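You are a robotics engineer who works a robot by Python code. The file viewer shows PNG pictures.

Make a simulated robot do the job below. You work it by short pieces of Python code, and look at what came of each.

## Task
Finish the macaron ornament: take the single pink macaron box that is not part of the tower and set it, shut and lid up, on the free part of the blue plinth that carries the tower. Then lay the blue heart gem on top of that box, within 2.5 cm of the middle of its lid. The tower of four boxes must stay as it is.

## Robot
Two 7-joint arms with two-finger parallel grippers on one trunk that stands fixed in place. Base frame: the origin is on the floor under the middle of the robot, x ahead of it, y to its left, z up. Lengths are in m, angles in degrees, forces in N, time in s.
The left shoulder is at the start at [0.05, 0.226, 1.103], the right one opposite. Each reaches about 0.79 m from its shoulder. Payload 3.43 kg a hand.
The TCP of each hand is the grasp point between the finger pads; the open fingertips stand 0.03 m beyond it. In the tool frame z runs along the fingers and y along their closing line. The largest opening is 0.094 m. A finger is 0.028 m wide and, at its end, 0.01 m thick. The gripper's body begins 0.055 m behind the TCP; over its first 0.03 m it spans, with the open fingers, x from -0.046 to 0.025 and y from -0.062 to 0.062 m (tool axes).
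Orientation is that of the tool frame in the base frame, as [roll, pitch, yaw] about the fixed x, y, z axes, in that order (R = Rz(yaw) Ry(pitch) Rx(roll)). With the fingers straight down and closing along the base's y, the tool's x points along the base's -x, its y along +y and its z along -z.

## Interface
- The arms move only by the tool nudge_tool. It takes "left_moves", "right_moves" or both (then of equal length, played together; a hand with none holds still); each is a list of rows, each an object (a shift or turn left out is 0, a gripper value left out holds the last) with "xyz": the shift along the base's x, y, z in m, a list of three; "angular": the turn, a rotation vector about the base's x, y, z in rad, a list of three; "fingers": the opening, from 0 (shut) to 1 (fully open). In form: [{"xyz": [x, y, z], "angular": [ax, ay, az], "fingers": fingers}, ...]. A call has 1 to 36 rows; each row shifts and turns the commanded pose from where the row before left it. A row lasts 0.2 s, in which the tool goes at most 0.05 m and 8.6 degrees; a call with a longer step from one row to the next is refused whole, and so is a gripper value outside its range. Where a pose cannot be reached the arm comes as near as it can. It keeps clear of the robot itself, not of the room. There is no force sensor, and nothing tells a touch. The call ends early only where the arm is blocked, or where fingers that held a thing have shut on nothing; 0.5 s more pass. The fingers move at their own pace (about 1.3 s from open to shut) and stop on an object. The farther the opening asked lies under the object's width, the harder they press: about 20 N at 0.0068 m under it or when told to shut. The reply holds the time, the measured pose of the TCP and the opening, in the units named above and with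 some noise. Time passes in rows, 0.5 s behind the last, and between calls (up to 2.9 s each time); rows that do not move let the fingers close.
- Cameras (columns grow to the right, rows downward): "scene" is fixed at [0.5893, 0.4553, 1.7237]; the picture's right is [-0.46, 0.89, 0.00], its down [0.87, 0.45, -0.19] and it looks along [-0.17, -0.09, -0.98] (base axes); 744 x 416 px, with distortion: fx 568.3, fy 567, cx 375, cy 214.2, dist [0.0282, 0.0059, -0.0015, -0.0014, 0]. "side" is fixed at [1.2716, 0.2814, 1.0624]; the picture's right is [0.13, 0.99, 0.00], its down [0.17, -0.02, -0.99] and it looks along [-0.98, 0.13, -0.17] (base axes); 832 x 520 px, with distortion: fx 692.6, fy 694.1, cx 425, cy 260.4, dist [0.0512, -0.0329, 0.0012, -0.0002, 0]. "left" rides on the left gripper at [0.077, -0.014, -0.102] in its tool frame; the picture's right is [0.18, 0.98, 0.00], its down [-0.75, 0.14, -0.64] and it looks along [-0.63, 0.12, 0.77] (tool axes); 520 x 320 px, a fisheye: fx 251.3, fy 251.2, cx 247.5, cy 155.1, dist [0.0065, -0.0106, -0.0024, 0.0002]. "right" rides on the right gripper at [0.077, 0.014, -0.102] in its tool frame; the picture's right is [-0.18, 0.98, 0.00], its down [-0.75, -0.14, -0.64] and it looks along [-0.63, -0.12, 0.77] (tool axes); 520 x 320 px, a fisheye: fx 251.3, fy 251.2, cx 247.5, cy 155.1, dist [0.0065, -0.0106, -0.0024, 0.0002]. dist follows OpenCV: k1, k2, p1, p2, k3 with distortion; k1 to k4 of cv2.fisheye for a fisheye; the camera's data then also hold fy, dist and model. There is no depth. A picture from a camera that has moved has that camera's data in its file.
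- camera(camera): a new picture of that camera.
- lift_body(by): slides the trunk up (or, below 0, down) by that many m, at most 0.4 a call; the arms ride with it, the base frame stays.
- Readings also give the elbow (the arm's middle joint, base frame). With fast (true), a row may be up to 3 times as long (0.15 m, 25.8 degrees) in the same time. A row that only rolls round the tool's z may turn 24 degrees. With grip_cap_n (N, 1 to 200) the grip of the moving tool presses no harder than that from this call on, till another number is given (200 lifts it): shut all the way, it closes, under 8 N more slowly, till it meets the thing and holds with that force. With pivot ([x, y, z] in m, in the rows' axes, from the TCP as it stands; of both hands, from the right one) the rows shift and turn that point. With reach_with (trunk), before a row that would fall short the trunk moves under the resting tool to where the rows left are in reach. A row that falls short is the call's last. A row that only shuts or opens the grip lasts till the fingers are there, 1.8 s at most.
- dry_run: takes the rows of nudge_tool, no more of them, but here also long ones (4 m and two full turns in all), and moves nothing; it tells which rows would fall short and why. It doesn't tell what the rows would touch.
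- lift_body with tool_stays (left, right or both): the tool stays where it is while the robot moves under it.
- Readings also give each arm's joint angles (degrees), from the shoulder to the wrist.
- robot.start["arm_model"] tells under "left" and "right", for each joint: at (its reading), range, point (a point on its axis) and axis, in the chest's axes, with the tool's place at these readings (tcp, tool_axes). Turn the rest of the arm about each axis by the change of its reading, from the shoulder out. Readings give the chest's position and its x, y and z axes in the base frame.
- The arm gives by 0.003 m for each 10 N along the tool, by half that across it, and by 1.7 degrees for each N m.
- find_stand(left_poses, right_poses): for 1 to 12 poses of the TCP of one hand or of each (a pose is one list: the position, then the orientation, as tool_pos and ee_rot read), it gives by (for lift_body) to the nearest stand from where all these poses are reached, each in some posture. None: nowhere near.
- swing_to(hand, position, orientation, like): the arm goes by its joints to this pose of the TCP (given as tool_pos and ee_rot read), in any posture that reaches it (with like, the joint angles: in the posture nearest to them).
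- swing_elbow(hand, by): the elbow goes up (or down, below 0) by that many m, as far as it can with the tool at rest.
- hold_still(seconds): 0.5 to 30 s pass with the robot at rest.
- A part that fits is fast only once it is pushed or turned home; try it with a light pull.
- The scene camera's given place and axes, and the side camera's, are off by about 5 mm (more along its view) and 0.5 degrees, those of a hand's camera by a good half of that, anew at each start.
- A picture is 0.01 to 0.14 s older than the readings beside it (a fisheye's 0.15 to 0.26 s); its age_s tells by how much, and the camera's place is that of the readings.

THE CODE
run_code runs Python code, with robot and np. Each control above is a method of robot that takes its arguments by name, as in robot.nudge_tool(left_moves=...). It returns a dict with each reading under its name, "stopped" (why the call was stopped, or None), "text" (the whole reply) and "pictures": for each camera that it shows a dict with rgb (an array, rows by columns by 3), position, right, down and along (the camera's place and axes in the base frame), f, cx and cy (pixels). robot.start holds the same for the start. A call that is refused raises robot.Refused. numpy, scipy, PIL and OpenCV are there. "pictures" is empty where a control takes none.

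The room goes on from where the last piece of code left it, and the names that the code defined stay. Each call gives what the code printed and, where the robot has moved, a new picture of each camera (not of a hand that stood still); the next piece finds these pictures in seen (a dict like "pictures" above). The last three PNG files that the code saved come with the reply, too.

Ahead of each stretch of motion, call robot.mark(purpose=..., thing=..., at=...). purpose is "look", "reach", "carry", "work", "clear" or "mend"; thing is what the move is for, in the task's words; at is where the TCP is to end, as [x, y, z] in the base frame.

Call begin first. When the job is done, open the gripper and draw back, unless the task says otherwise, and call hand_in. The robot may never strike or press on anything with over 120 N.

Request:
begin()

```text
The code runs in /workdir/runs/start0.
t: 0.0
left_tool_pos: [0.3177, 0.3815, 0.9781]
left_ee_rot: [-179.9, 0.0, -179.9]
left_opening: 0.0937
left_joint angles: [0.6, 89.6, 13.3, 124.0, 97.6, -101.8, 34.7]
left_elbow: [0.0679, 0.5248, 1.1052]
right_tool_pos: [0.4074, 0.056, 1.0274]
right_ee_rot: [180.0, -0.1, 180.0]
right_opening: 0.0941
right_joint angles: [97.8, 3.6, -78.0, 84.9, -83.1, 103.1, -97.1]
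right_elbow: [0.3492, -0.2247, 1.1463]
trunk travel left (down, up): [-0.13, 0.136]
chest position: [-0.0001, -0.001, 1.1023]
chest axes: [[1.0, -0.0002, 0.0], [0.0002, 1.0, 0.0], [0.0, 0.0, 1.0]]
at 0 s; pictures: scene, right, left, side
```

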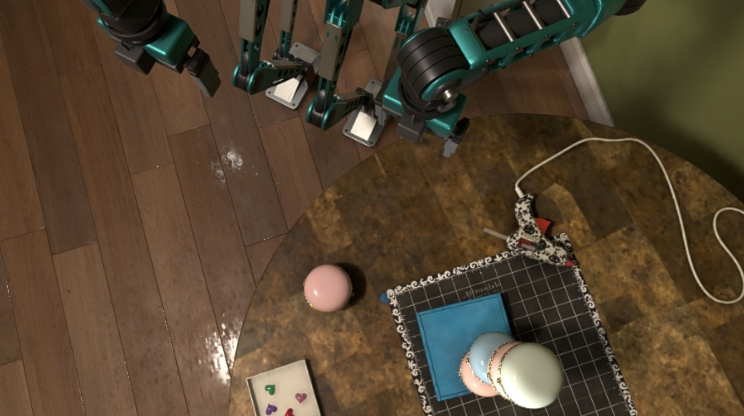

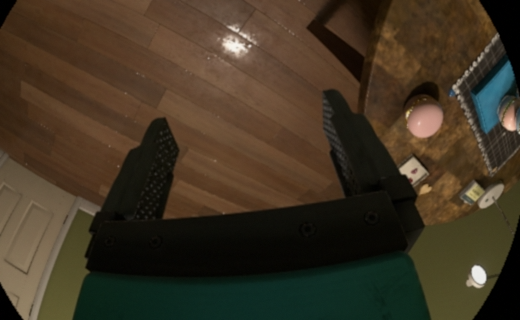

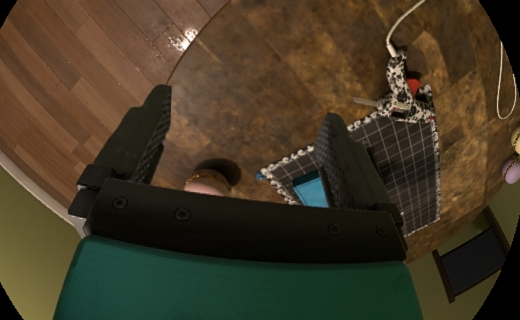

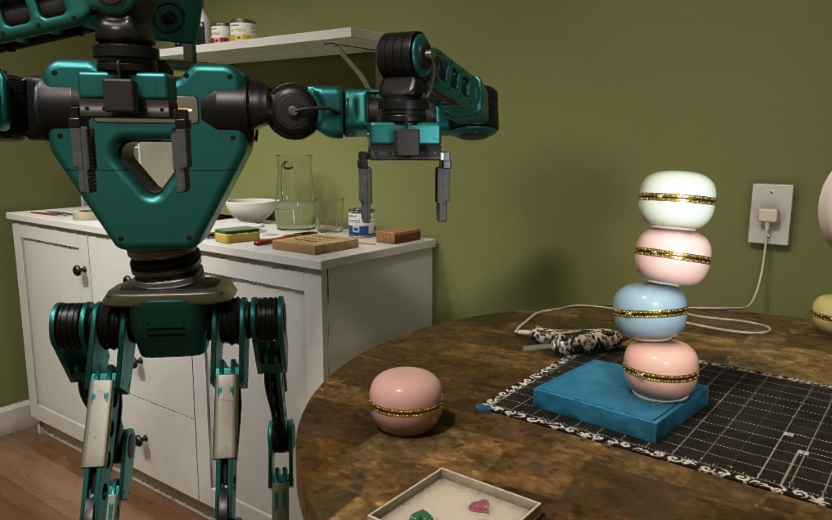

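```python
import cv2, pickle
from PIL import Image
P=robot.start['pictures']
for k,v in P.items():
    print(k,{a:(b if a!='rgb' else b.shape) for a,b in v.items()})
print({k:v for k,v in robot.start.items() if k not in('pictures','text')})
def crop(p,x0,y0,x1,y1,s,name):
    im=p['rgb'][y0:y1,x0:x1]
    im=cv2.resize(im,None,fx=s,fy=s,interpolation=cv2.INTER_CUBIC)
    Image.fromarray(im).save(name)
crop(P['scene'],230,230,600,416,4,'a.png')
crop(P['side'],340,330,740,520,4,'b.png')
crop(P['right'],380,40,520,230,6,'c.png')
```

```text
scene {'position': array([0.5893, 0.4553, 1.7237]), 'right': array([-0.4598,  0.888 ,  0.    ]), 'down': array([ 0.8719,  0.4515, -0.1895]), 'along': array([-0.1683, -0.0871, -0.9819]), 'f': 568.3, 'cx': 375.0, 'cy': 214.2, 'fy': 567.0, 'dist': array([ 0.0282,  0.0059, -0.0015, -0.0014,  0.    ]), 'model': 'radial', 'age_s': 0.055, 'rgb': (416, 744, 3)}
right {'position': array([0.328 , 0.069 , 1.1306]), 'right': array([0.1834, 0.983 , 0.    ]), 'down': array([ 0.753 , -0.1405,  0.6429]), 'along': array([ 0.632 , -0.1178, -0.7659]), 'f': 251.3, 'cx': 247.5, 'cy': 155.1, 'fy': 251.2, 'dist': array([ 0.0065, -0.0106, -0.0024,  0.0002]), 'model': 'fisheye', 'age_s': 0.237, 'rgb': (320, 520, 3)}
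left {'position': array([0.2415, 0.3692, 1.0799]), 'right': array([-1.832e-01,  9.830e-01, -8.000e-04]), 'down': array([0.7547, 0.1411, 0.6407]), 'along': array([ 0.6301,  0.1167, -0.7678]), 'f': 251.3, 'cx': 247.5, 'cy': 155.1, 'fy': 251.2, 'dist': array([ 0.0065, -0.0106, -0.0024,  0.0002]), 'model': 'fisheye', 'age_s': 0.198, 'rgb': (320, 520, 3)}
side {'position': array([1.2716, 0.2814, 1.0624]), 'right': array([0.1334, 0.9911, 0.    ]), 'down': array([ 0.1701, -0.0229, -0.9852]), 'along': array([-0.9764,  0.1314, -0.1716]), 'f': 692.6, 'cx': 425.0, 'cy': 260.4, 'fy': 694.1, 'dist': array([ 0.0512, -0.0329,  0.0012, -0.0002,  0.    ]), 'model': 'radial', 'age_s': 0.086, 'rgb': (520, 832, 3)}
{'stopped': None, 't': 0.0, 'left_tool_pos': [0.3177, 0.3815, 0.9781], 'left_ee_rot': [-179.9, 0.0, -179.9], 'left_opening': 0.0937, 'left_joint angles': [0.6, 89.6, 13.3, 124.0, 97.6, -101.8, 34.7], 'left_elbow': [0.0679, 0.5248, 1.1052], 'right_tool_pos': [0.4074, 0.056, 1.0274], 'right_ee_rot': [180.0, -0.1, 180.0], 'right_opening': 0.0941, 'right_joint angles': [97.8, 3.6, -78.0, 84.9, -83.1, 103.1, -97.1], 'right_elbow': [0.3492, -0.2247, 1.1463], 'trunk travel left (down, up)': [-0.13, 0.136], 'chest position': [-0.0001, -0.001, 1.1023], 'chest axes': [[1.0, -0.0002, 0.0], [0.0002, 1.0, 0.0], [0.0, 0.0, 1.0]], 'arm_model': {'left': {'at': [0.62, 89.61, 13.34, 123.95, 97.57, -101.75, 34.66], 'range': [[-66.0, 170.0], [-23.0, 147.0], [-147.0, 147.0], [2.0, 144.0], [-164.0, 164.0], [-115.0, 115.0], [-172.0, 172.0]], 'point': [[0.05, 0.1612, 0.0], [0.05, 0.2256, 0.0], [0.05, 0.3168, -0.0006], [0.0694, 0.5294, 0.0028], [0.156, 0.4936, 0.0245], [0.3169, 0.3822, 0.0653], [0.3169, 0.3822, 0.0103]], 'axis': [[0.0, -1.0, 0.0], [0.9999, 0.0, 0.0108], [-0.0001, -1.0, 0.0067], [0.2411,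 -0.0065, -0.9705], [-0.805, 0.5572, -0.2038], [-0.5691, -0.8223, 0.0], [-0.0001, 0.0, 1.0]], 'slides': [False, False, False, False, False, False, False], 'tcp': [0.317, 0.3822, -0.1247], 'tool_axes': [[-1.0, 0.0005, -0.0001], [0.0005, 1.0, 0.0], [0.0001, 0.0, -1.0]]}, 'right': {'at': [97.85, 3.6, -77.95, 84.91, -83.12, 103.08, -97.06], 'range': [[-66.0, 170.0], [-23.0, 147.0], [-147.0, 147.0], [2.0, 144.0], [-164.0, 164.0], [-115.0, 115.0], [-172.0, 172.0]], 'point': [[0.05, -0.1612, 0.0], [0.05, -0.2256, 0.0], [0.1401, -0.2313, 0.0124], [0.351, -0.2252, 0.0457], [0.3819, -0.1372, 0.0693], [0.4059, 0.0561, 0.1146], [0.4059, 0.0561, 0.0596]], 'axis': [[0.0, -1.0, 0.0], [0.1366, 0.0, -0.9906], [0.9887, -0.0627, 0.1363], [-0.1465, -0.2083, 0.967], [0.1199, 0.9666, 0.2264], [-0.9924, 0.1231, 0.0001], [-0.0001, 0.0, -1.0]], 'slides': [False, False, False, False, False, False, False], 'tcp': [0.4059, 0.0561, -0.0754], 'tool_axes': [[-1.0, 0.0002, 0.0001], [0.0002, 1.0, 0.0], [-0.0001, 0.0, -1.0]]}}}
at 0 s; pictures: a.png, b.png, c.png
```

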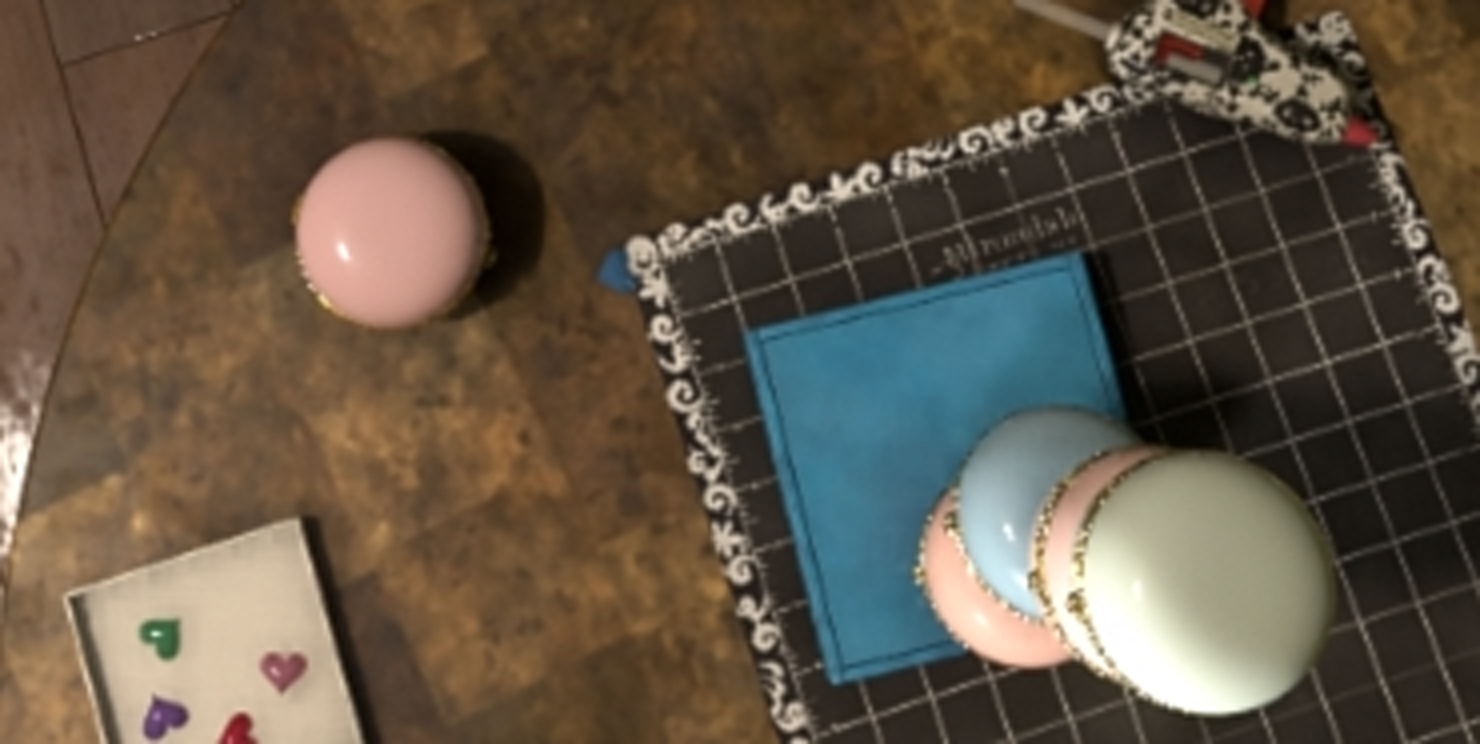

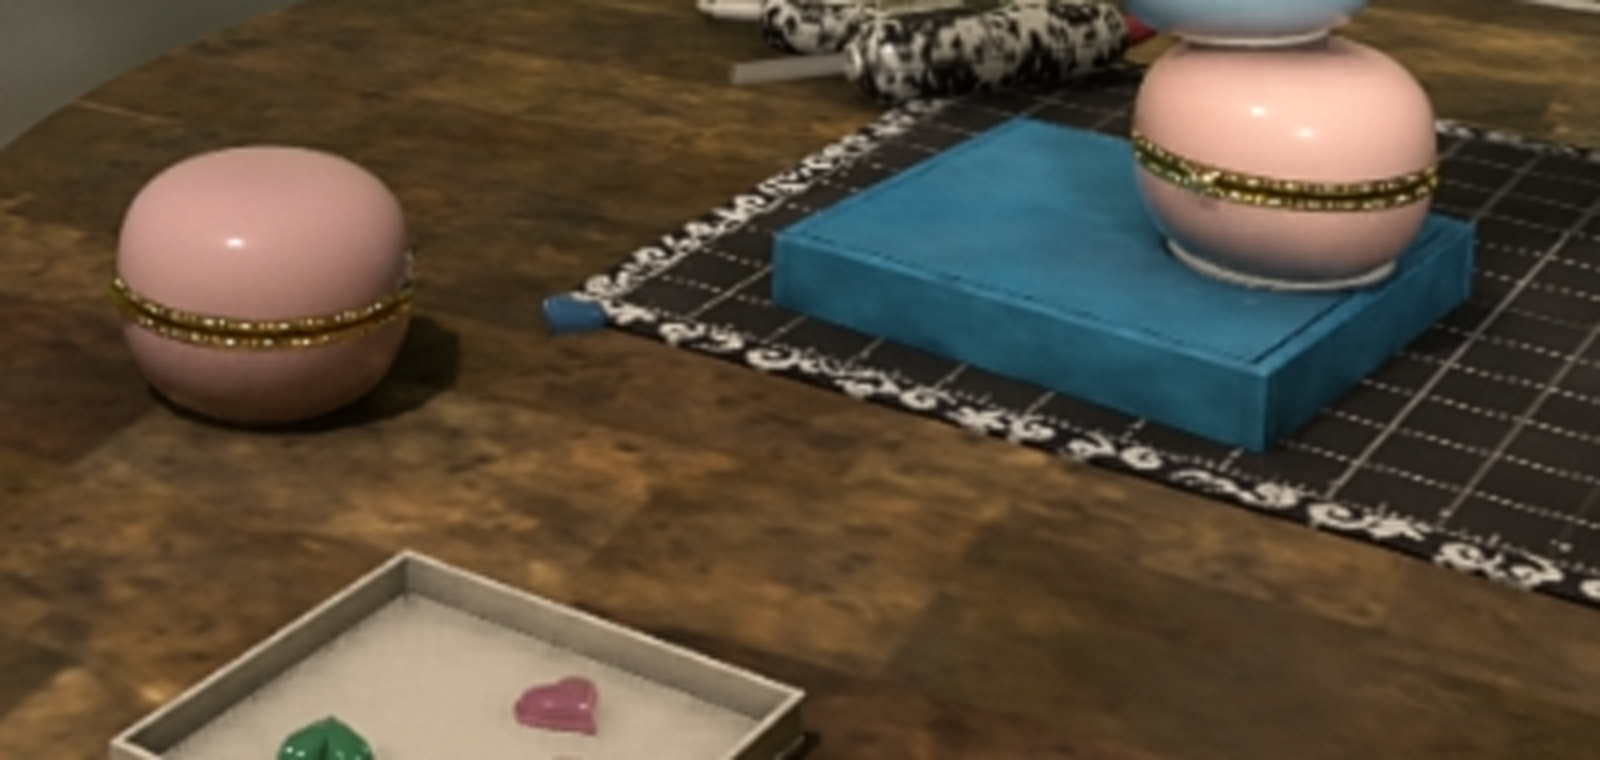

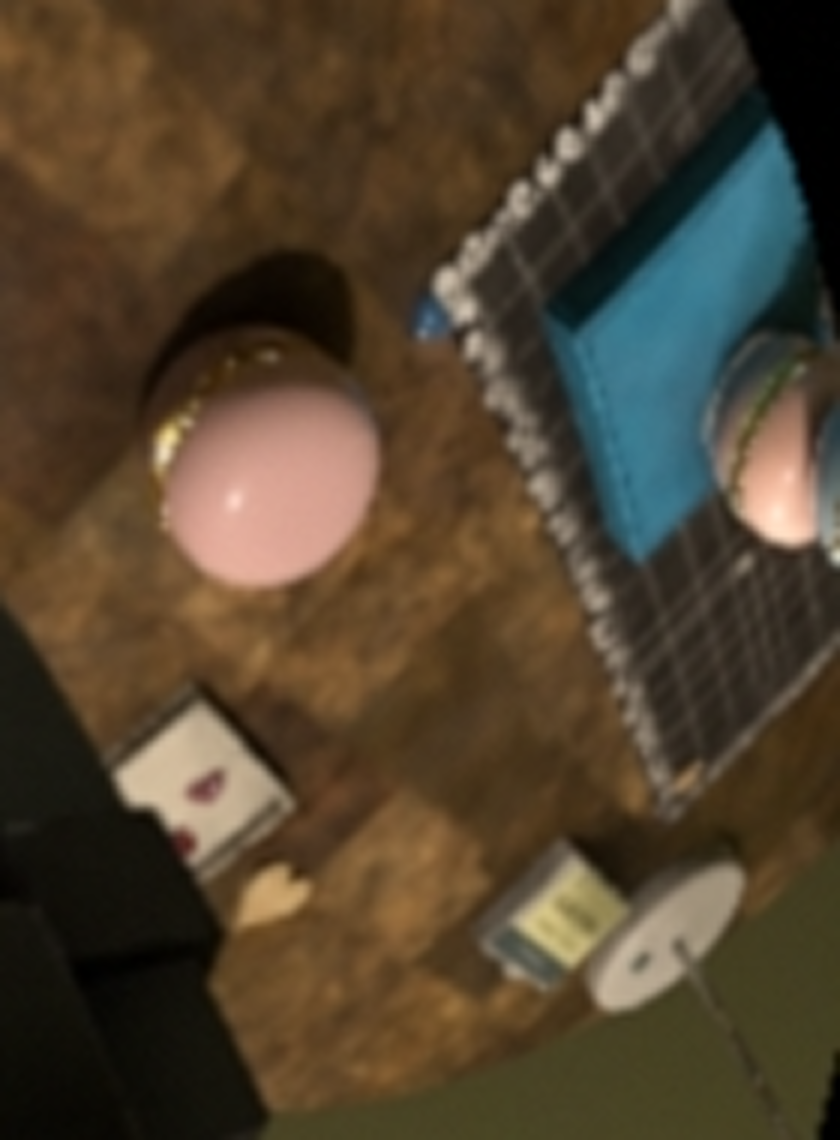

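```python
def avg(cam,n=8):
    ps=[robot.camera(camera=cam)['pictures'][cam] for _ in range(n)]
    p=dict(ps[-1]); p['rgb']=np.mean([q['rgb'].astype(float) for q in ps],0).round().astype(np.uint8)
    return p
A={c:avg(c) for c in ['scene','side','left','right']}
def ray(p,u,v):
    K=np.array([[p['f'],0,p['cx']],[0,p['fy'],p['cy']],[0,0,1.]])
    pt=np.array([[[u,v]]],float)
    if p['model']=='fisheye': x,y=cv2.fisheye.undistortPoints(pt,K,np.array(p['dist'],float))[0,0]
    else: x,y=cv2.undistortPoints(pt,K,np.array(p['dist'],float))[0,0]
    d=x*p['right']+y*p['down']+p['along']
    return np.array(p['position']),d/np.linalg.norm(d)
def proj(p,X):
    X=np.atleast_2d(np.array(X,float))-p['position']
    c=np.stack([X@p['right'],X@p['down'],X@p['along']],1)
    K=np.array([[p['f'],0,p['cx']],[0,p['fy'],p['cy']],[0,0,1.]])
    if p['model']=='fisheye': uv,_=cv2.fisheye.projectPoints(c[:,None,:],np.zeros(3),np.zeros(3),K,np.array(p['dist'],float))
    else: uv,_=cv2.projectPoints(c,np.zeros(3),np.zeros(3),K,np.array(p['dist'],float))
    return uv[:,0]
def onz(p,u,v,z):
    o,d=ray(p,u,v); return o+d*(z-o[2])/d[2]
def tri(*obs):
    M=np.zeros((3,3));b=np.zeros(3);R=[]
    for p,u,v in obs:
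        o,d=ray(p,u,v);Q=np.eye(3)-np.outer(d,d);M+=Q;b+=Q@o;R.append((o,Q))
    X=np.linalg.solve(M,b)
    return X.round(4),[round(float(np.linalg.norm(Q@(X-o))),4) for o,Q in R]
def tile(p,u,v,h,s,g=1):
    im=cv2.getRectSubPix(p['rgb'],(2*h,2*h),(u-.5,v-.5))
    im=(255*(im/255.)**g).astype(np.uint8)
    return cv2.resize(im,None,fx=s,fy=s,interpolation=cv2.INTER_CUBIC)
Image.fromarray(np.vstack([np.hstack([tile(A['scene'],386,298,20,14,.7),tile(A['side'],486,408,20,14,.7)]),np.hstack([tile(A['left'],262,177,20,14,.7),tile(A['right'],452,93,20,14,.7)])])).save('a.png')
crop(A['side'],580,150,760,420,4,'b.png')
crop(A['left'],160,100,460,240,5,'c.png')
S,D=A['scene'],A['side']
def sc(x,y): return (S,230+(x+.5)/4-.5,230+(y+.5)/4-.5)
def sd(x,y): return (D,340+(x+.5)/4-.5,330+(y+.5)/4-.5)
def rr(x,y): return (A['right'],380+(x+.5)/6-.5,40+(y+.5)/6-.5)
print('plinth near-right',tri(sc(750,332),sd(775,236)),tri(sc(750,332),sd(775,236),rr(574,332)))
print('plinth far-right',tri(sc(835,685),sd(1266,372)),tri(sc(835,685),sd(1266,372),rr(642,563)))
print('plinth near-left',tri(sc(1081,252),sd(1015,119)),tri(sc(1081,252),sd(1015,119),rr(772,120)))
print('gem',tri(sc(617,272),sd(574,312)),tri(sc(617,272),sd(574,312),rr(430,318)))
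print('tray',tri(sc(300,518),sd(408,552)),tri(sc(65,596),sd(113,745)))
print('box',tri(sc(391,233),sd(263,287)),tri(sc(391,233),sd(263,287),rr(262,455)))
print('mat corner',tri(sc(625,242),sd(570,290)))
```

```text
plinth near-right (array([0.5414, 0.5062, 0.7834]), [0.0021, 0.0021]) (array([0.5422, 0.5055, 0.7827]), [0.0028, 0.0019, 0.002])
plinth far-right (array([0.6494, 0.5989, 0.7837]), [0.0008, 0.0008]) (array([0.6507, 0.5981, 0.7847]), [0.0017, 0.0009, 0.0014])
plinth near-left (array([0.4501, 0.6122, 0.7843]), [0.0019, 0.0019]) (array([0.4536, 0.6103, 0.7838]), [0.0047, 0.0021, 0.0051])
gem (array([0.5441, 0.4472, 0.7648]), [0.0017, 0.0017]) (array([0.5448, 0.4461, 0.7636]), [0.0028, 0.0018, 0.0028])
tray (array([0.6916, 0.3773, 0.7702]), [0.0026, 0.0026]) (array([0.7619, 0.3074, 0.7691]), [0.0029, 0.0029])
box (array([0.5735, 0.357 , 0.788 ]), [0.0027, 0.0027]) (array([0.5746, 0.3565, 0.7884]), [0.0033, 0.0024, 0.0014])
mat corner (array([0.5321, 0.4465, 0.7668]), [0.0004, 0.0004])
at 0 s; pictures: a.png, b.png, c.png
```

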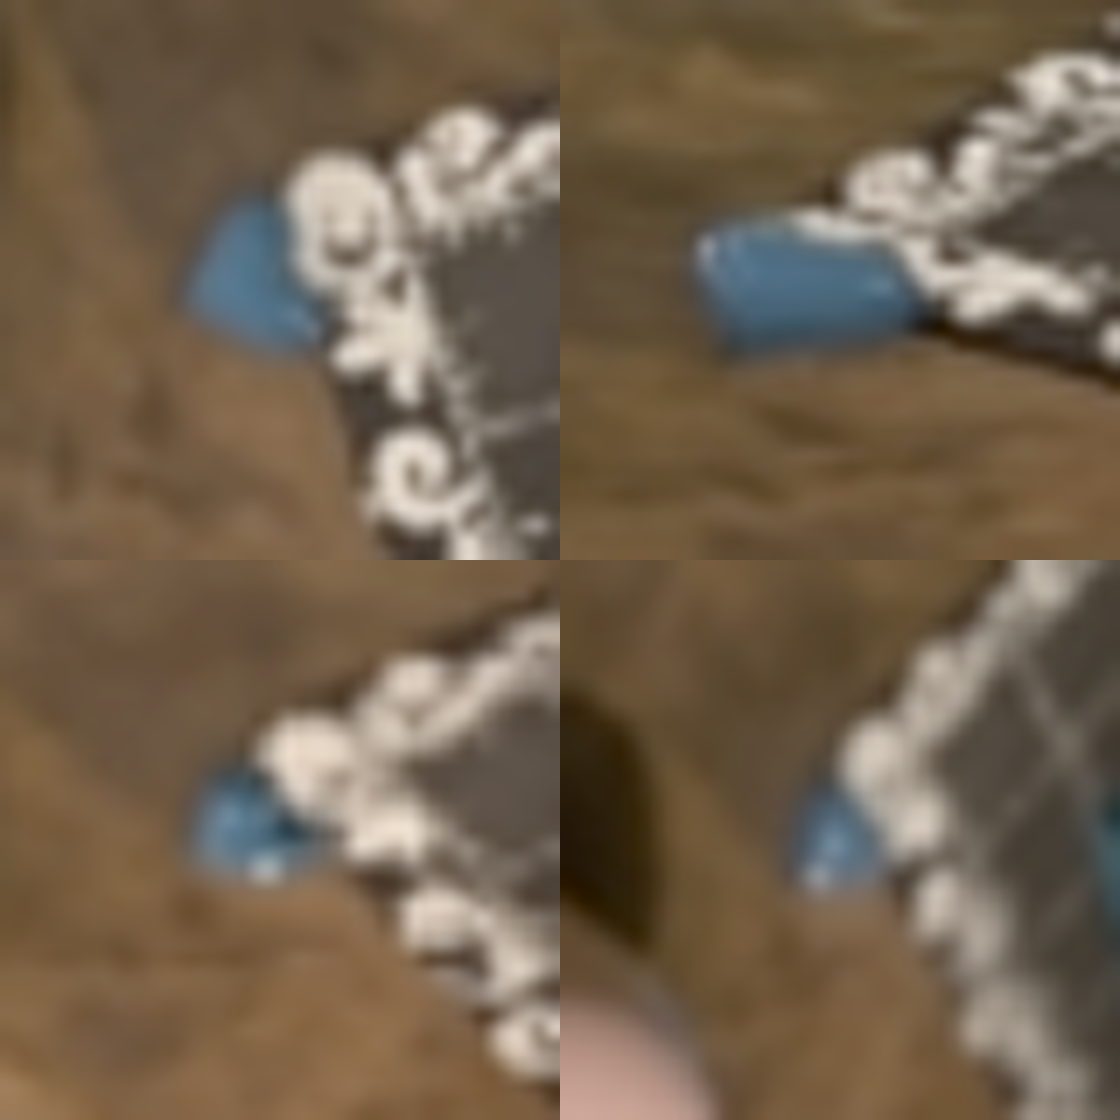

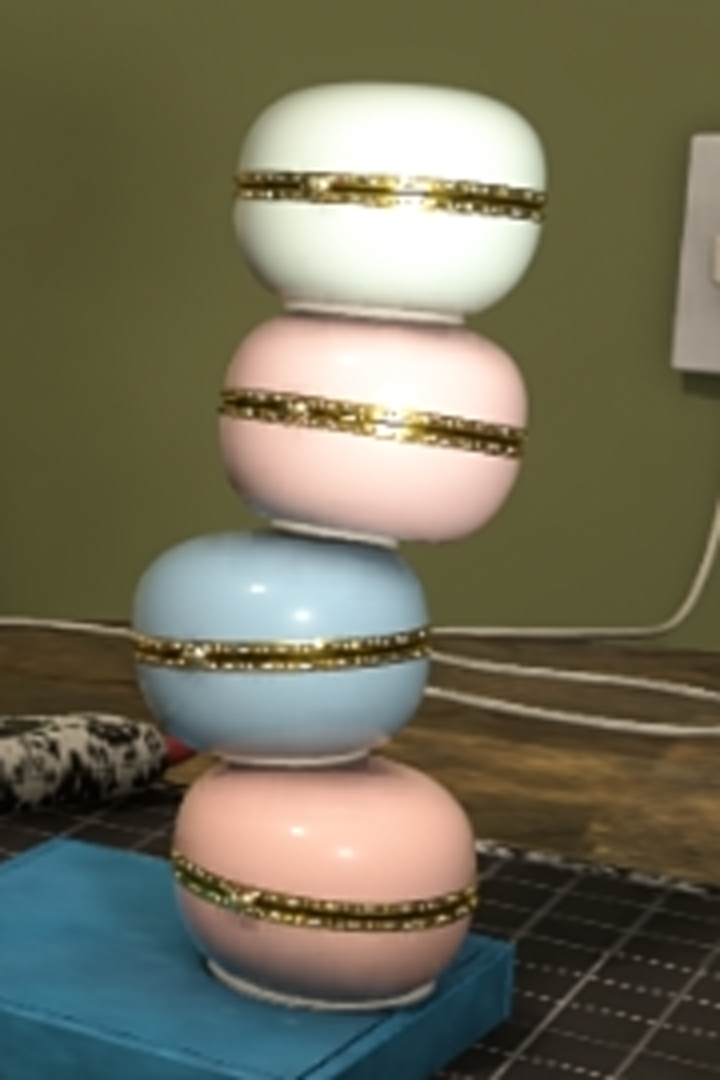

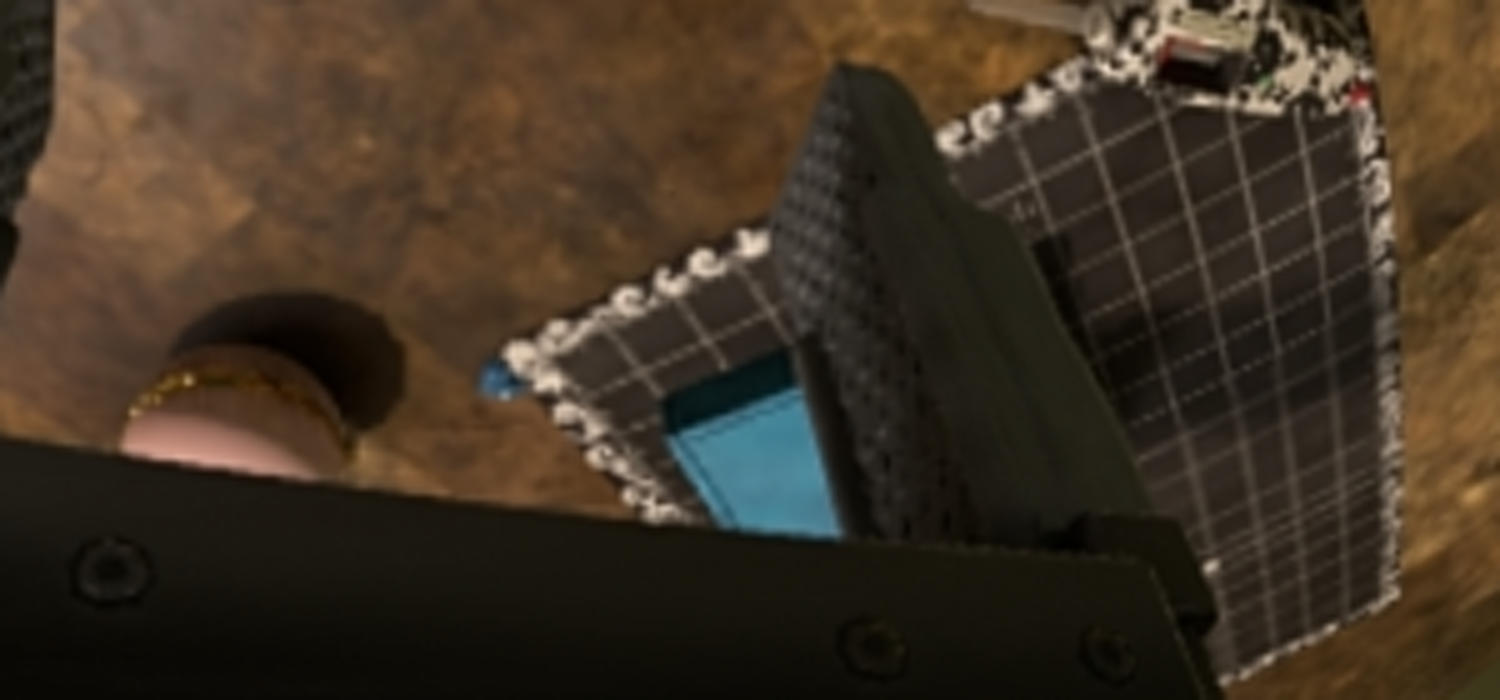

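```python
def rect(p,z,x0,x1,y0,y1,res=0.0005):
    xs=np.arange(x0,x1,res);ys=np.arange(y0,y1,res)
    Y,X=np.meshgrid(ys,xs)   # rows: x down, cols: y right
    pts=np.stack([X.ravel(),Y.ravel(),np.full(X.size,z)],1)
    uv=proj(p,pts).reshape(*X.shape,2).astype(np.float32)
    return cv2.remap(p['rgb'],uv[...,0],uv[...,1],cv2.INTER_CUBIC)
R={c:rect(A[c],0.762,0.33,0.78,0.28,0.78,0.0007) for c in A}
im=np.vstack([np.hstack([R['scene'],R['side']]),np.hstack([R['left'],R['right']])])
Image.fromarray((255*(im/255.)**.75).astype(np.uint8)).save('a.png')
Image.fromarray(np.vstack([np.hstack([tile(A['scene'],328,288,35,9,.8),tile(A['side'],406,401,45,7,.8)]),np.hstack([tile(A['left'],208,185,35,9,.7),tile(A['right'],424,116,35,9,.7)])])).save('b.png')
```

```text
at 0 s; pictures: a.png, b.png
```

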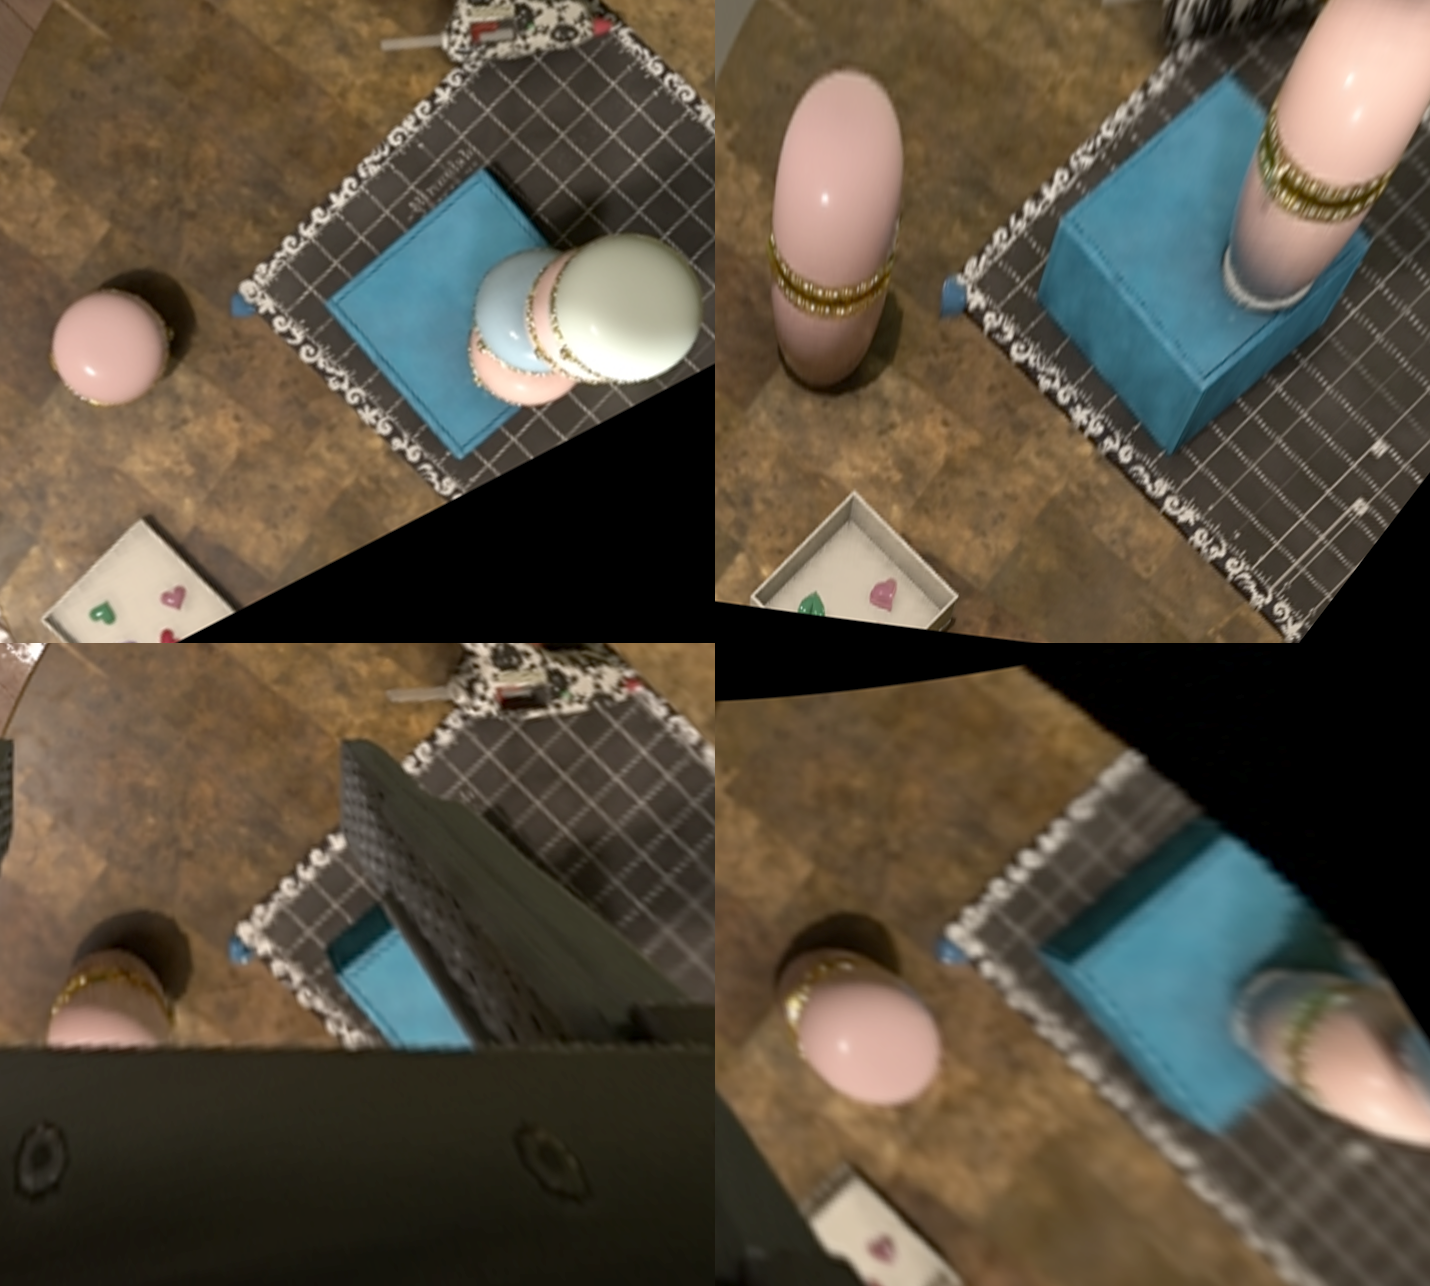

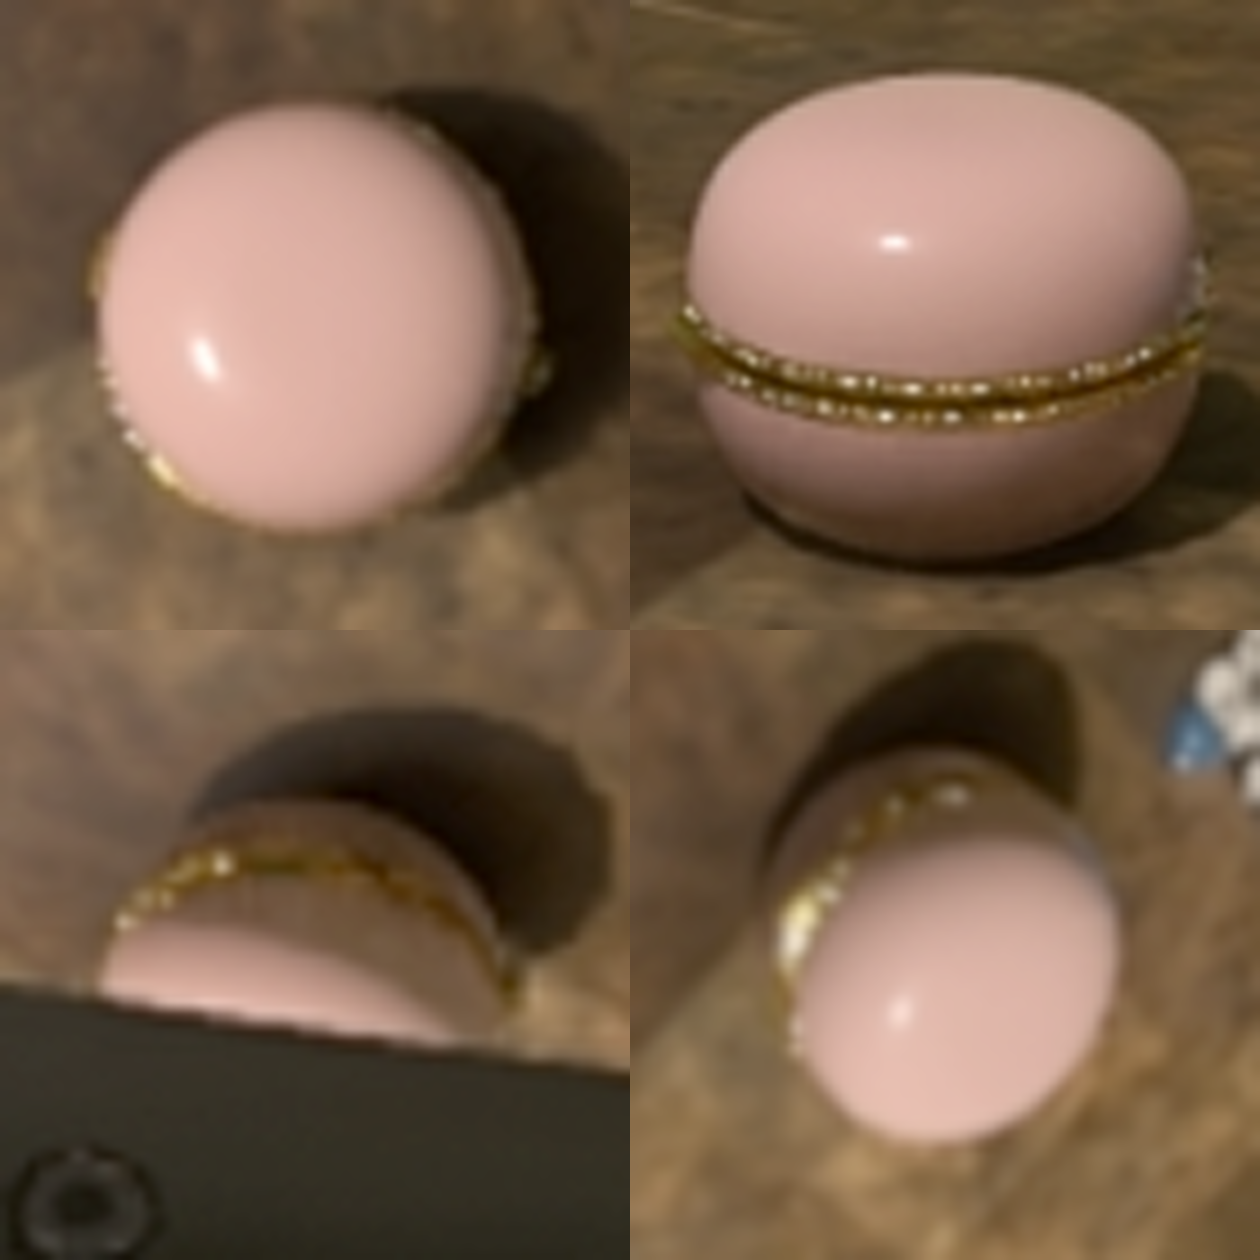

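```python
from scipy.optimize import least_squares
from scipy.spatial.transform import Rotation as Rot
def gray(im,s=0):
    g=cv2.cvtColor(im,cv2.COLOR_RGB2GRAY).astype(np.float32)
    g=np.log(g+10)
    if s: g=cv2.GaussianBlur(g,(0,0),s)
    return g-cv2.GaussianBlur(g,(0,0),14)
def match(pa,pb,x,y,z,h=0.018,m=0.012,res=0.0005):
    a=gray(rect(pa,z,x-h-m,x+h+m+1e-6,y-h-m,y+h+m+1e-6,res),1.5);b=gray(rect(pb,z,x-h-m,x+h+m+1e-6,y-h-m,y+h+m+1e-6,res),1.5)
    k=int(round(m/res)); t=a[k:-k,k:-k]
    c=cv2.matchTemplate(b,t,cv2.TM_CCOEFF_NORMED)
    i,j=np.unravel_index(c.argmax(),c.shape)
    if i in(0,c.shape[0]-1) or j in (0,c.shape[1]-1): return None
    di=(c[i-1,j]-c[i+1,j])/(2*(c[i-1,j]-2*c[i,j]+c[i+1,j]));dj=(c[i,j-1]-c[i,j+1])/(2*(c[i,j-1]-2*c[i,j]+c[i,j+1]))
    dx=(i+di-k)*res;dy=(j+dj-k)*res
    return float(c.max()),dx,dy,proj(pb,[x+dx,y+dy,z])[0]
def px2w(c,r): return 0.33+r*0.0007,0.28+c*0.0007
feat=[('t',100,100,'lrs'),('t',200,100,'lrs'),('t',280,120,'lrs'),('t',200,190,'lrs'),('t',90,210,'lr'),('t',150,40,'l'),('t',300,40,'lr'),('t',230,370,'lrs'),('t',200,450,'rs'),('t',300,460,'rs'),('t',60,470,'s'),('t',280,540,'rs'),('t',360,490,'rs'),('t',40,250,'lrs'),
('m',280,265,'lrs'),('m',315,230,'lrs'),('m',370,170,'rs'),('m',420,120,'rs'),('m',285,335,'lrs'),('m',320,370,'lrs'),('m',370,420,'rs'),('m',415,460,'rs'),('m',520,110,'l'),('m',600,120,'l'),('m',660,70,'l'),('m',660,170,'l')]
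obs=[]
for i,(k,c,r,cs) in enumerate(feat):
    x,y=px2w(c,r); z=0.76
    obs.append((i,'scene',proj(A['scene'],[x,y,z])[0]))
    s=''
    for ch in cs:
        cam={'l':'left','r':'right','s':'side'}[ch]
        m=match(A['scene'],A[cam],x,y,z,h=0.022 if k=='t' else 0.016,m=0.016 if ch=='s' else 0.01)
        if m: 
            s+=f' {ch}:{m[0]:.2f} {m[1]*1e3:.1f},{m[2]*1e3:.1f}'
            if m[0]>0.6: obs.append((i,cam,m[3]))
    print(i,k,round(x,3),round(y,3),s)
crop(A['side'],340,130,470,235,10,'a.png')
crop(A['scene'],380,80,490,170,10,'b.png')
im=np.hstack([tile(A['left'],150,120,50,7,.5),tile(A['left'],340,150,50,7,.5)]);Image.fromarray(im).save('c.png')
```

```text
0 t 0.4 0.35  l:0.83 -1.6,-1.9 r:0.96 -1.8,-5.8 s:0.26 -3.4,2.2
1 t 0.4 0.42  l:0.99 -1.5,-1.3 r:0.96 -1.7,-4.2 s:0.46 -8.1,-5.8
2 t 0.414 0.476  l:0.99 -1.1,-0.7 r:0.94 -1.3,-3.2 s:0.93 -7.8,-3.1
3 t 0.463 0.42  l:0.99 -1.0,-1.5 r:0.94 -0.4,-5.0 s:0.26 0.4,12.1
4 t 0.477 0.343  l:0.92 -1.3,-2.2 r:0.96 -0.3,-6.3
5 t 0.358 0.385  l:0.97 -2.0,-1.4
6 t 0.358 0.49  l:0.99 -1.6,-0.4 r:0.36 3.7,0.0
7 t 0.589 0.441  l:0.61 -1.2,-2.1 r:0.39 1.2,-4.0 s:0.96 -2.1,-3.9
8 t 0.645 0.42  r:0.38 5.6,-5.0 s:0.98 -0.4,-4.2
9 t 0.652 0.49  r:0.92 2.6,-5.2 s:0.98 0.2,-3.0
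10 t 0.659 0.322  s:0.97 -0.5,-5.9
11 t 0.708 0.476  r:0.43 3.5,-5.6 s:0.52 1.8,-3.2
12 t 0.673 0.532  r:0.80 3.1,-4.3 s:0.91 1.0,-2.4
13 t 0.505 0.308  l:0.75 -1.3,-1.8 r:0.96 0.1,-7.6 s:0.56 -5.9,-8.0
14 m 0.516 0.476  l:0.93 1.1,-0.7 r:0.86 1.7,-2.4 s:0.93 -8.8,-1.8
15 m 0.491 0.501  l:0.96 1.0,-0.2 r:0.84 1.2,-1.6 s:0.94 -9.7,-1.3
16 m 0.449 0.539  r:0.74 0.5,0.0 s:0.88 -11.3,-0.7
17 m 0.414 0.574  r:0.39 3.0,-2.0 s:0.88 -12.4,0.3
18 m 0.565 0.48  l:0.91 2.0,-0.6 r:0.78 3.0,-3.1 s:0.84 -6.9,-1.9
19 m 0.589 0.504  l:0.88 2.4,-0.5 r:0.79 3.4,-2.3 s:0.83 -5.6,-1.6
20 m 0.624 0.539  r:0.72 3.6,-2.0 s:0.78 -4.3,-0.9
21 m 0.652 0.571  r:0.75 5.0,-1.3 s:0.85 -3.3,-0.6
22 m 0.407 0.644  l:0.89 0.8,2.9
23 m 0.414 0.7  l:0.94 1.4,3.2
24 m 0.379 0.742  l:0.92 1.0,4.8
25 m 0.449 0.742  l:0.88 2.3,3.9
at 0 s; pictures: a.png, b.png, c.png
```

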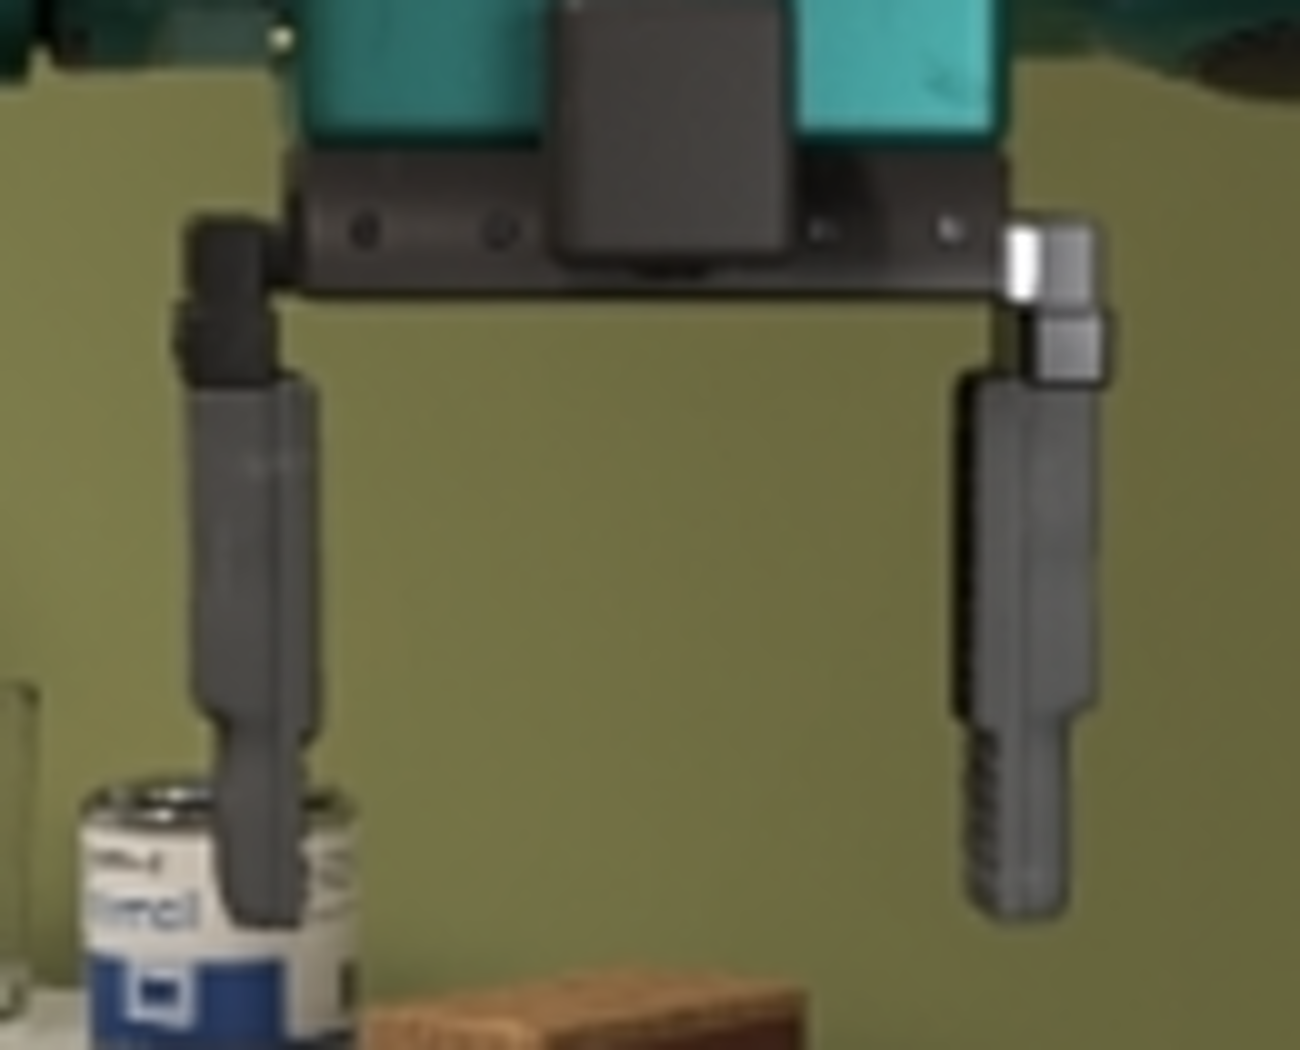

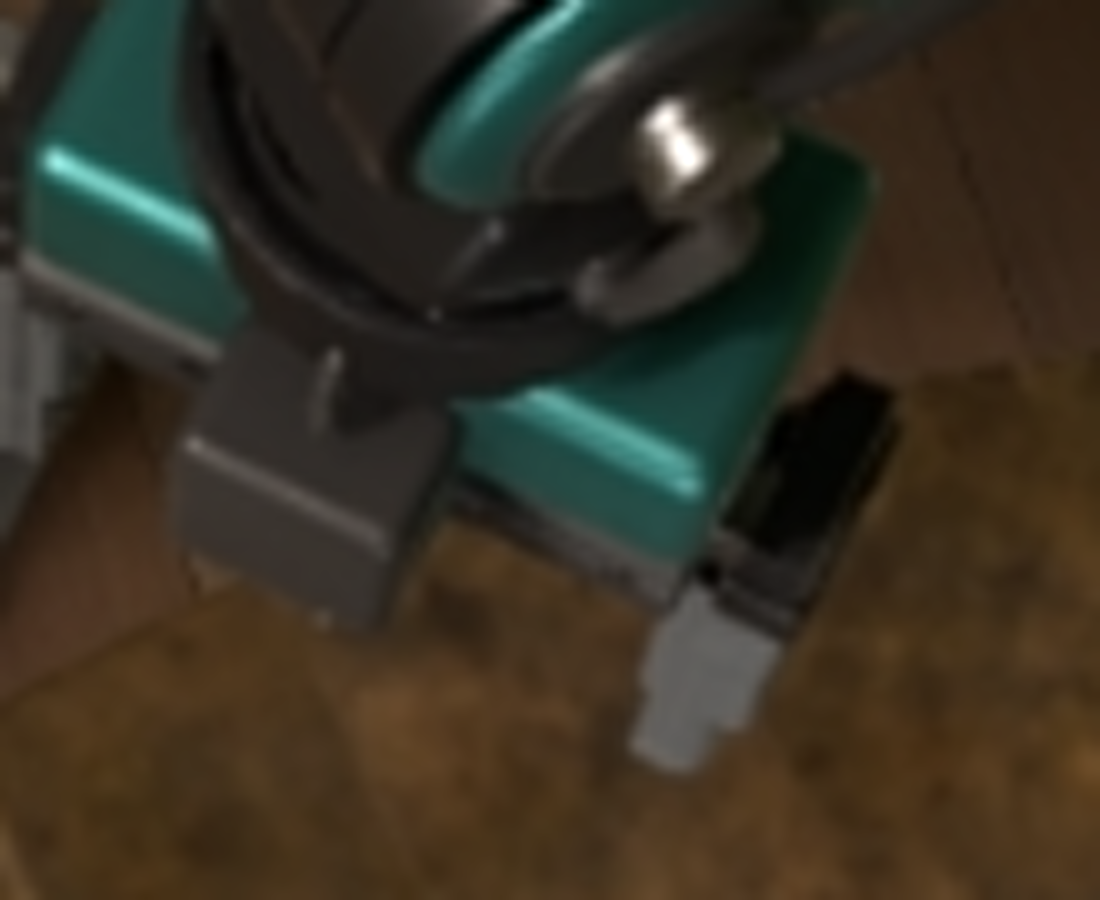

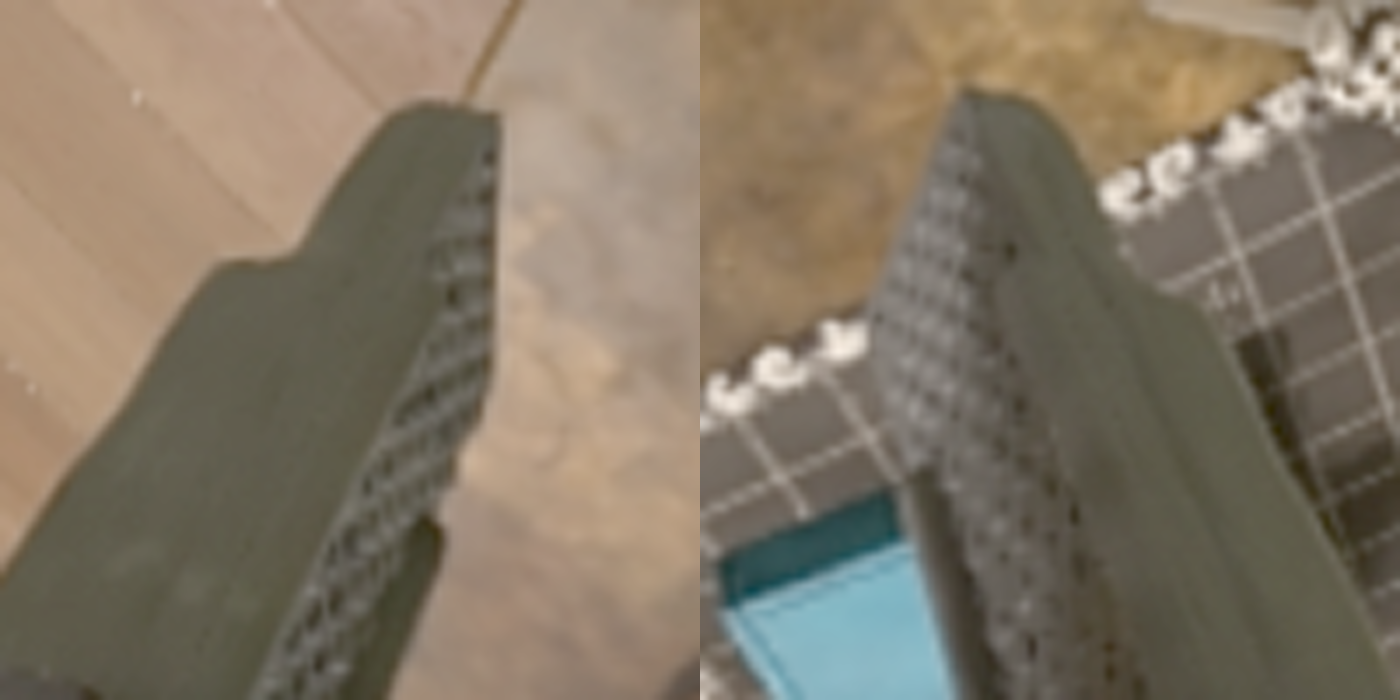

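```python
st=robot.start
def toolR(e): return Rot.from_euler('xyz',e,degrees=True).as_matrix()
rd=[robot.camera(camera='left') for _ in range(10)]
print(rd[0].keys())
print(np.array([r['pictures']['left']['position'] for r in rd]))
TL=np.array([0.3172,0.3813,0.9778]);RL=toolR([180,0,180])
TR=np.array([0.4065,0.0556,1.0272])
for cam in ['left','side','scene']:
    print(cam)
    for sy in(-1,1):
        for sx in(-1,0,1):
            print(sy,sx,proj(A[cam],TL+RL@np.array([sx*0.014,sy*0.047,0.03]))[0].round(1))
print('right')
for sy in(-1,1):
    for sx in(-1,0,1):
        print(sy,sx,proj(A['right'],TR+RL@np.array([sx*0.014,sy*0.047,0.03]))[0].round(1),proj(A['side'],TR+RL@np.array([sx*0.014,sy*0.047,0.03]))[0].round(1),proj(A['scene'],TR+RL@np.array([sx*0.014,sy*0.047,0.03]))[0].round(1))
crop(A['side'],60,100,210,205,8,'a.png')
crop(A['scene'],100,10,240,110,8,'b.png')
im=np.hstack([tile(A['right'],150,150,50,7,.5),tile(A['right'],340,120,50,7,.5)]);Image.fromarray(im).save('c.png')
```

```text
dict_keys(['stopped', 'text', 'taken', 'pictures'])
[[0.2415 0.3692 1.0799]
 [0.2415 0.3692 1.0799]
 [0.2415 0.3692 1.0799]
 [0.2415 0.3692 1.0799]
 [0.2415 0.3692 1.0799]
 [0.2415 0.3692 1.0799]
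 [0.2415 0.3692 1.0799]
 [0.2415 0.3692 1.0799]
 [0.2415 0.3692 1.0799]
 [0.2415 0.3692 1.0799]]
left
-1 -1 [168.  120.8]
-1 0 [168.2 101.6]
-1 1 [168.8  80.7]
1 -1 [309.8 142.3]
1 0 [316.8 125.2]
1 1 [324.1 106.5]
side
-1 -1 [371.5 224.9]
-1 0 [370.9 223.7]
-1 1 [370.3 222.5]
1 -1 [439.6 223.8]
1 0 [438.  222.6]
1 1 [436.5 221.5]
scene
-1 -1 [382.8 121.9]
-1 0 [387.3 113.7]
-1 1 [391.7 105.5]
1 -1 [441.7 150.8]
1 0 [446.  142.4]
1 1 [450.3 134.1]
right
-1 -1 [185.3 143.9] [ 91.9 196. ] [140.4  59.2]
-1 0 [178.4 127.2] [ 95.9 195. ] [145.9  50.8]
-1 1 [171.2 109. ] [ 99.8 194.1] [151.2  42.3]
1 -1 [324.8 122.9] [177.5 195.3] [200.6  89.5]
1 0 [324.5 104.2] [180.  194.4] [205.9  80.9]
1 1 [323.9  83.7] [182.5 193.5] [211.1  72.3]
at 0 s; pictures: a.png, b.png, c.png
```

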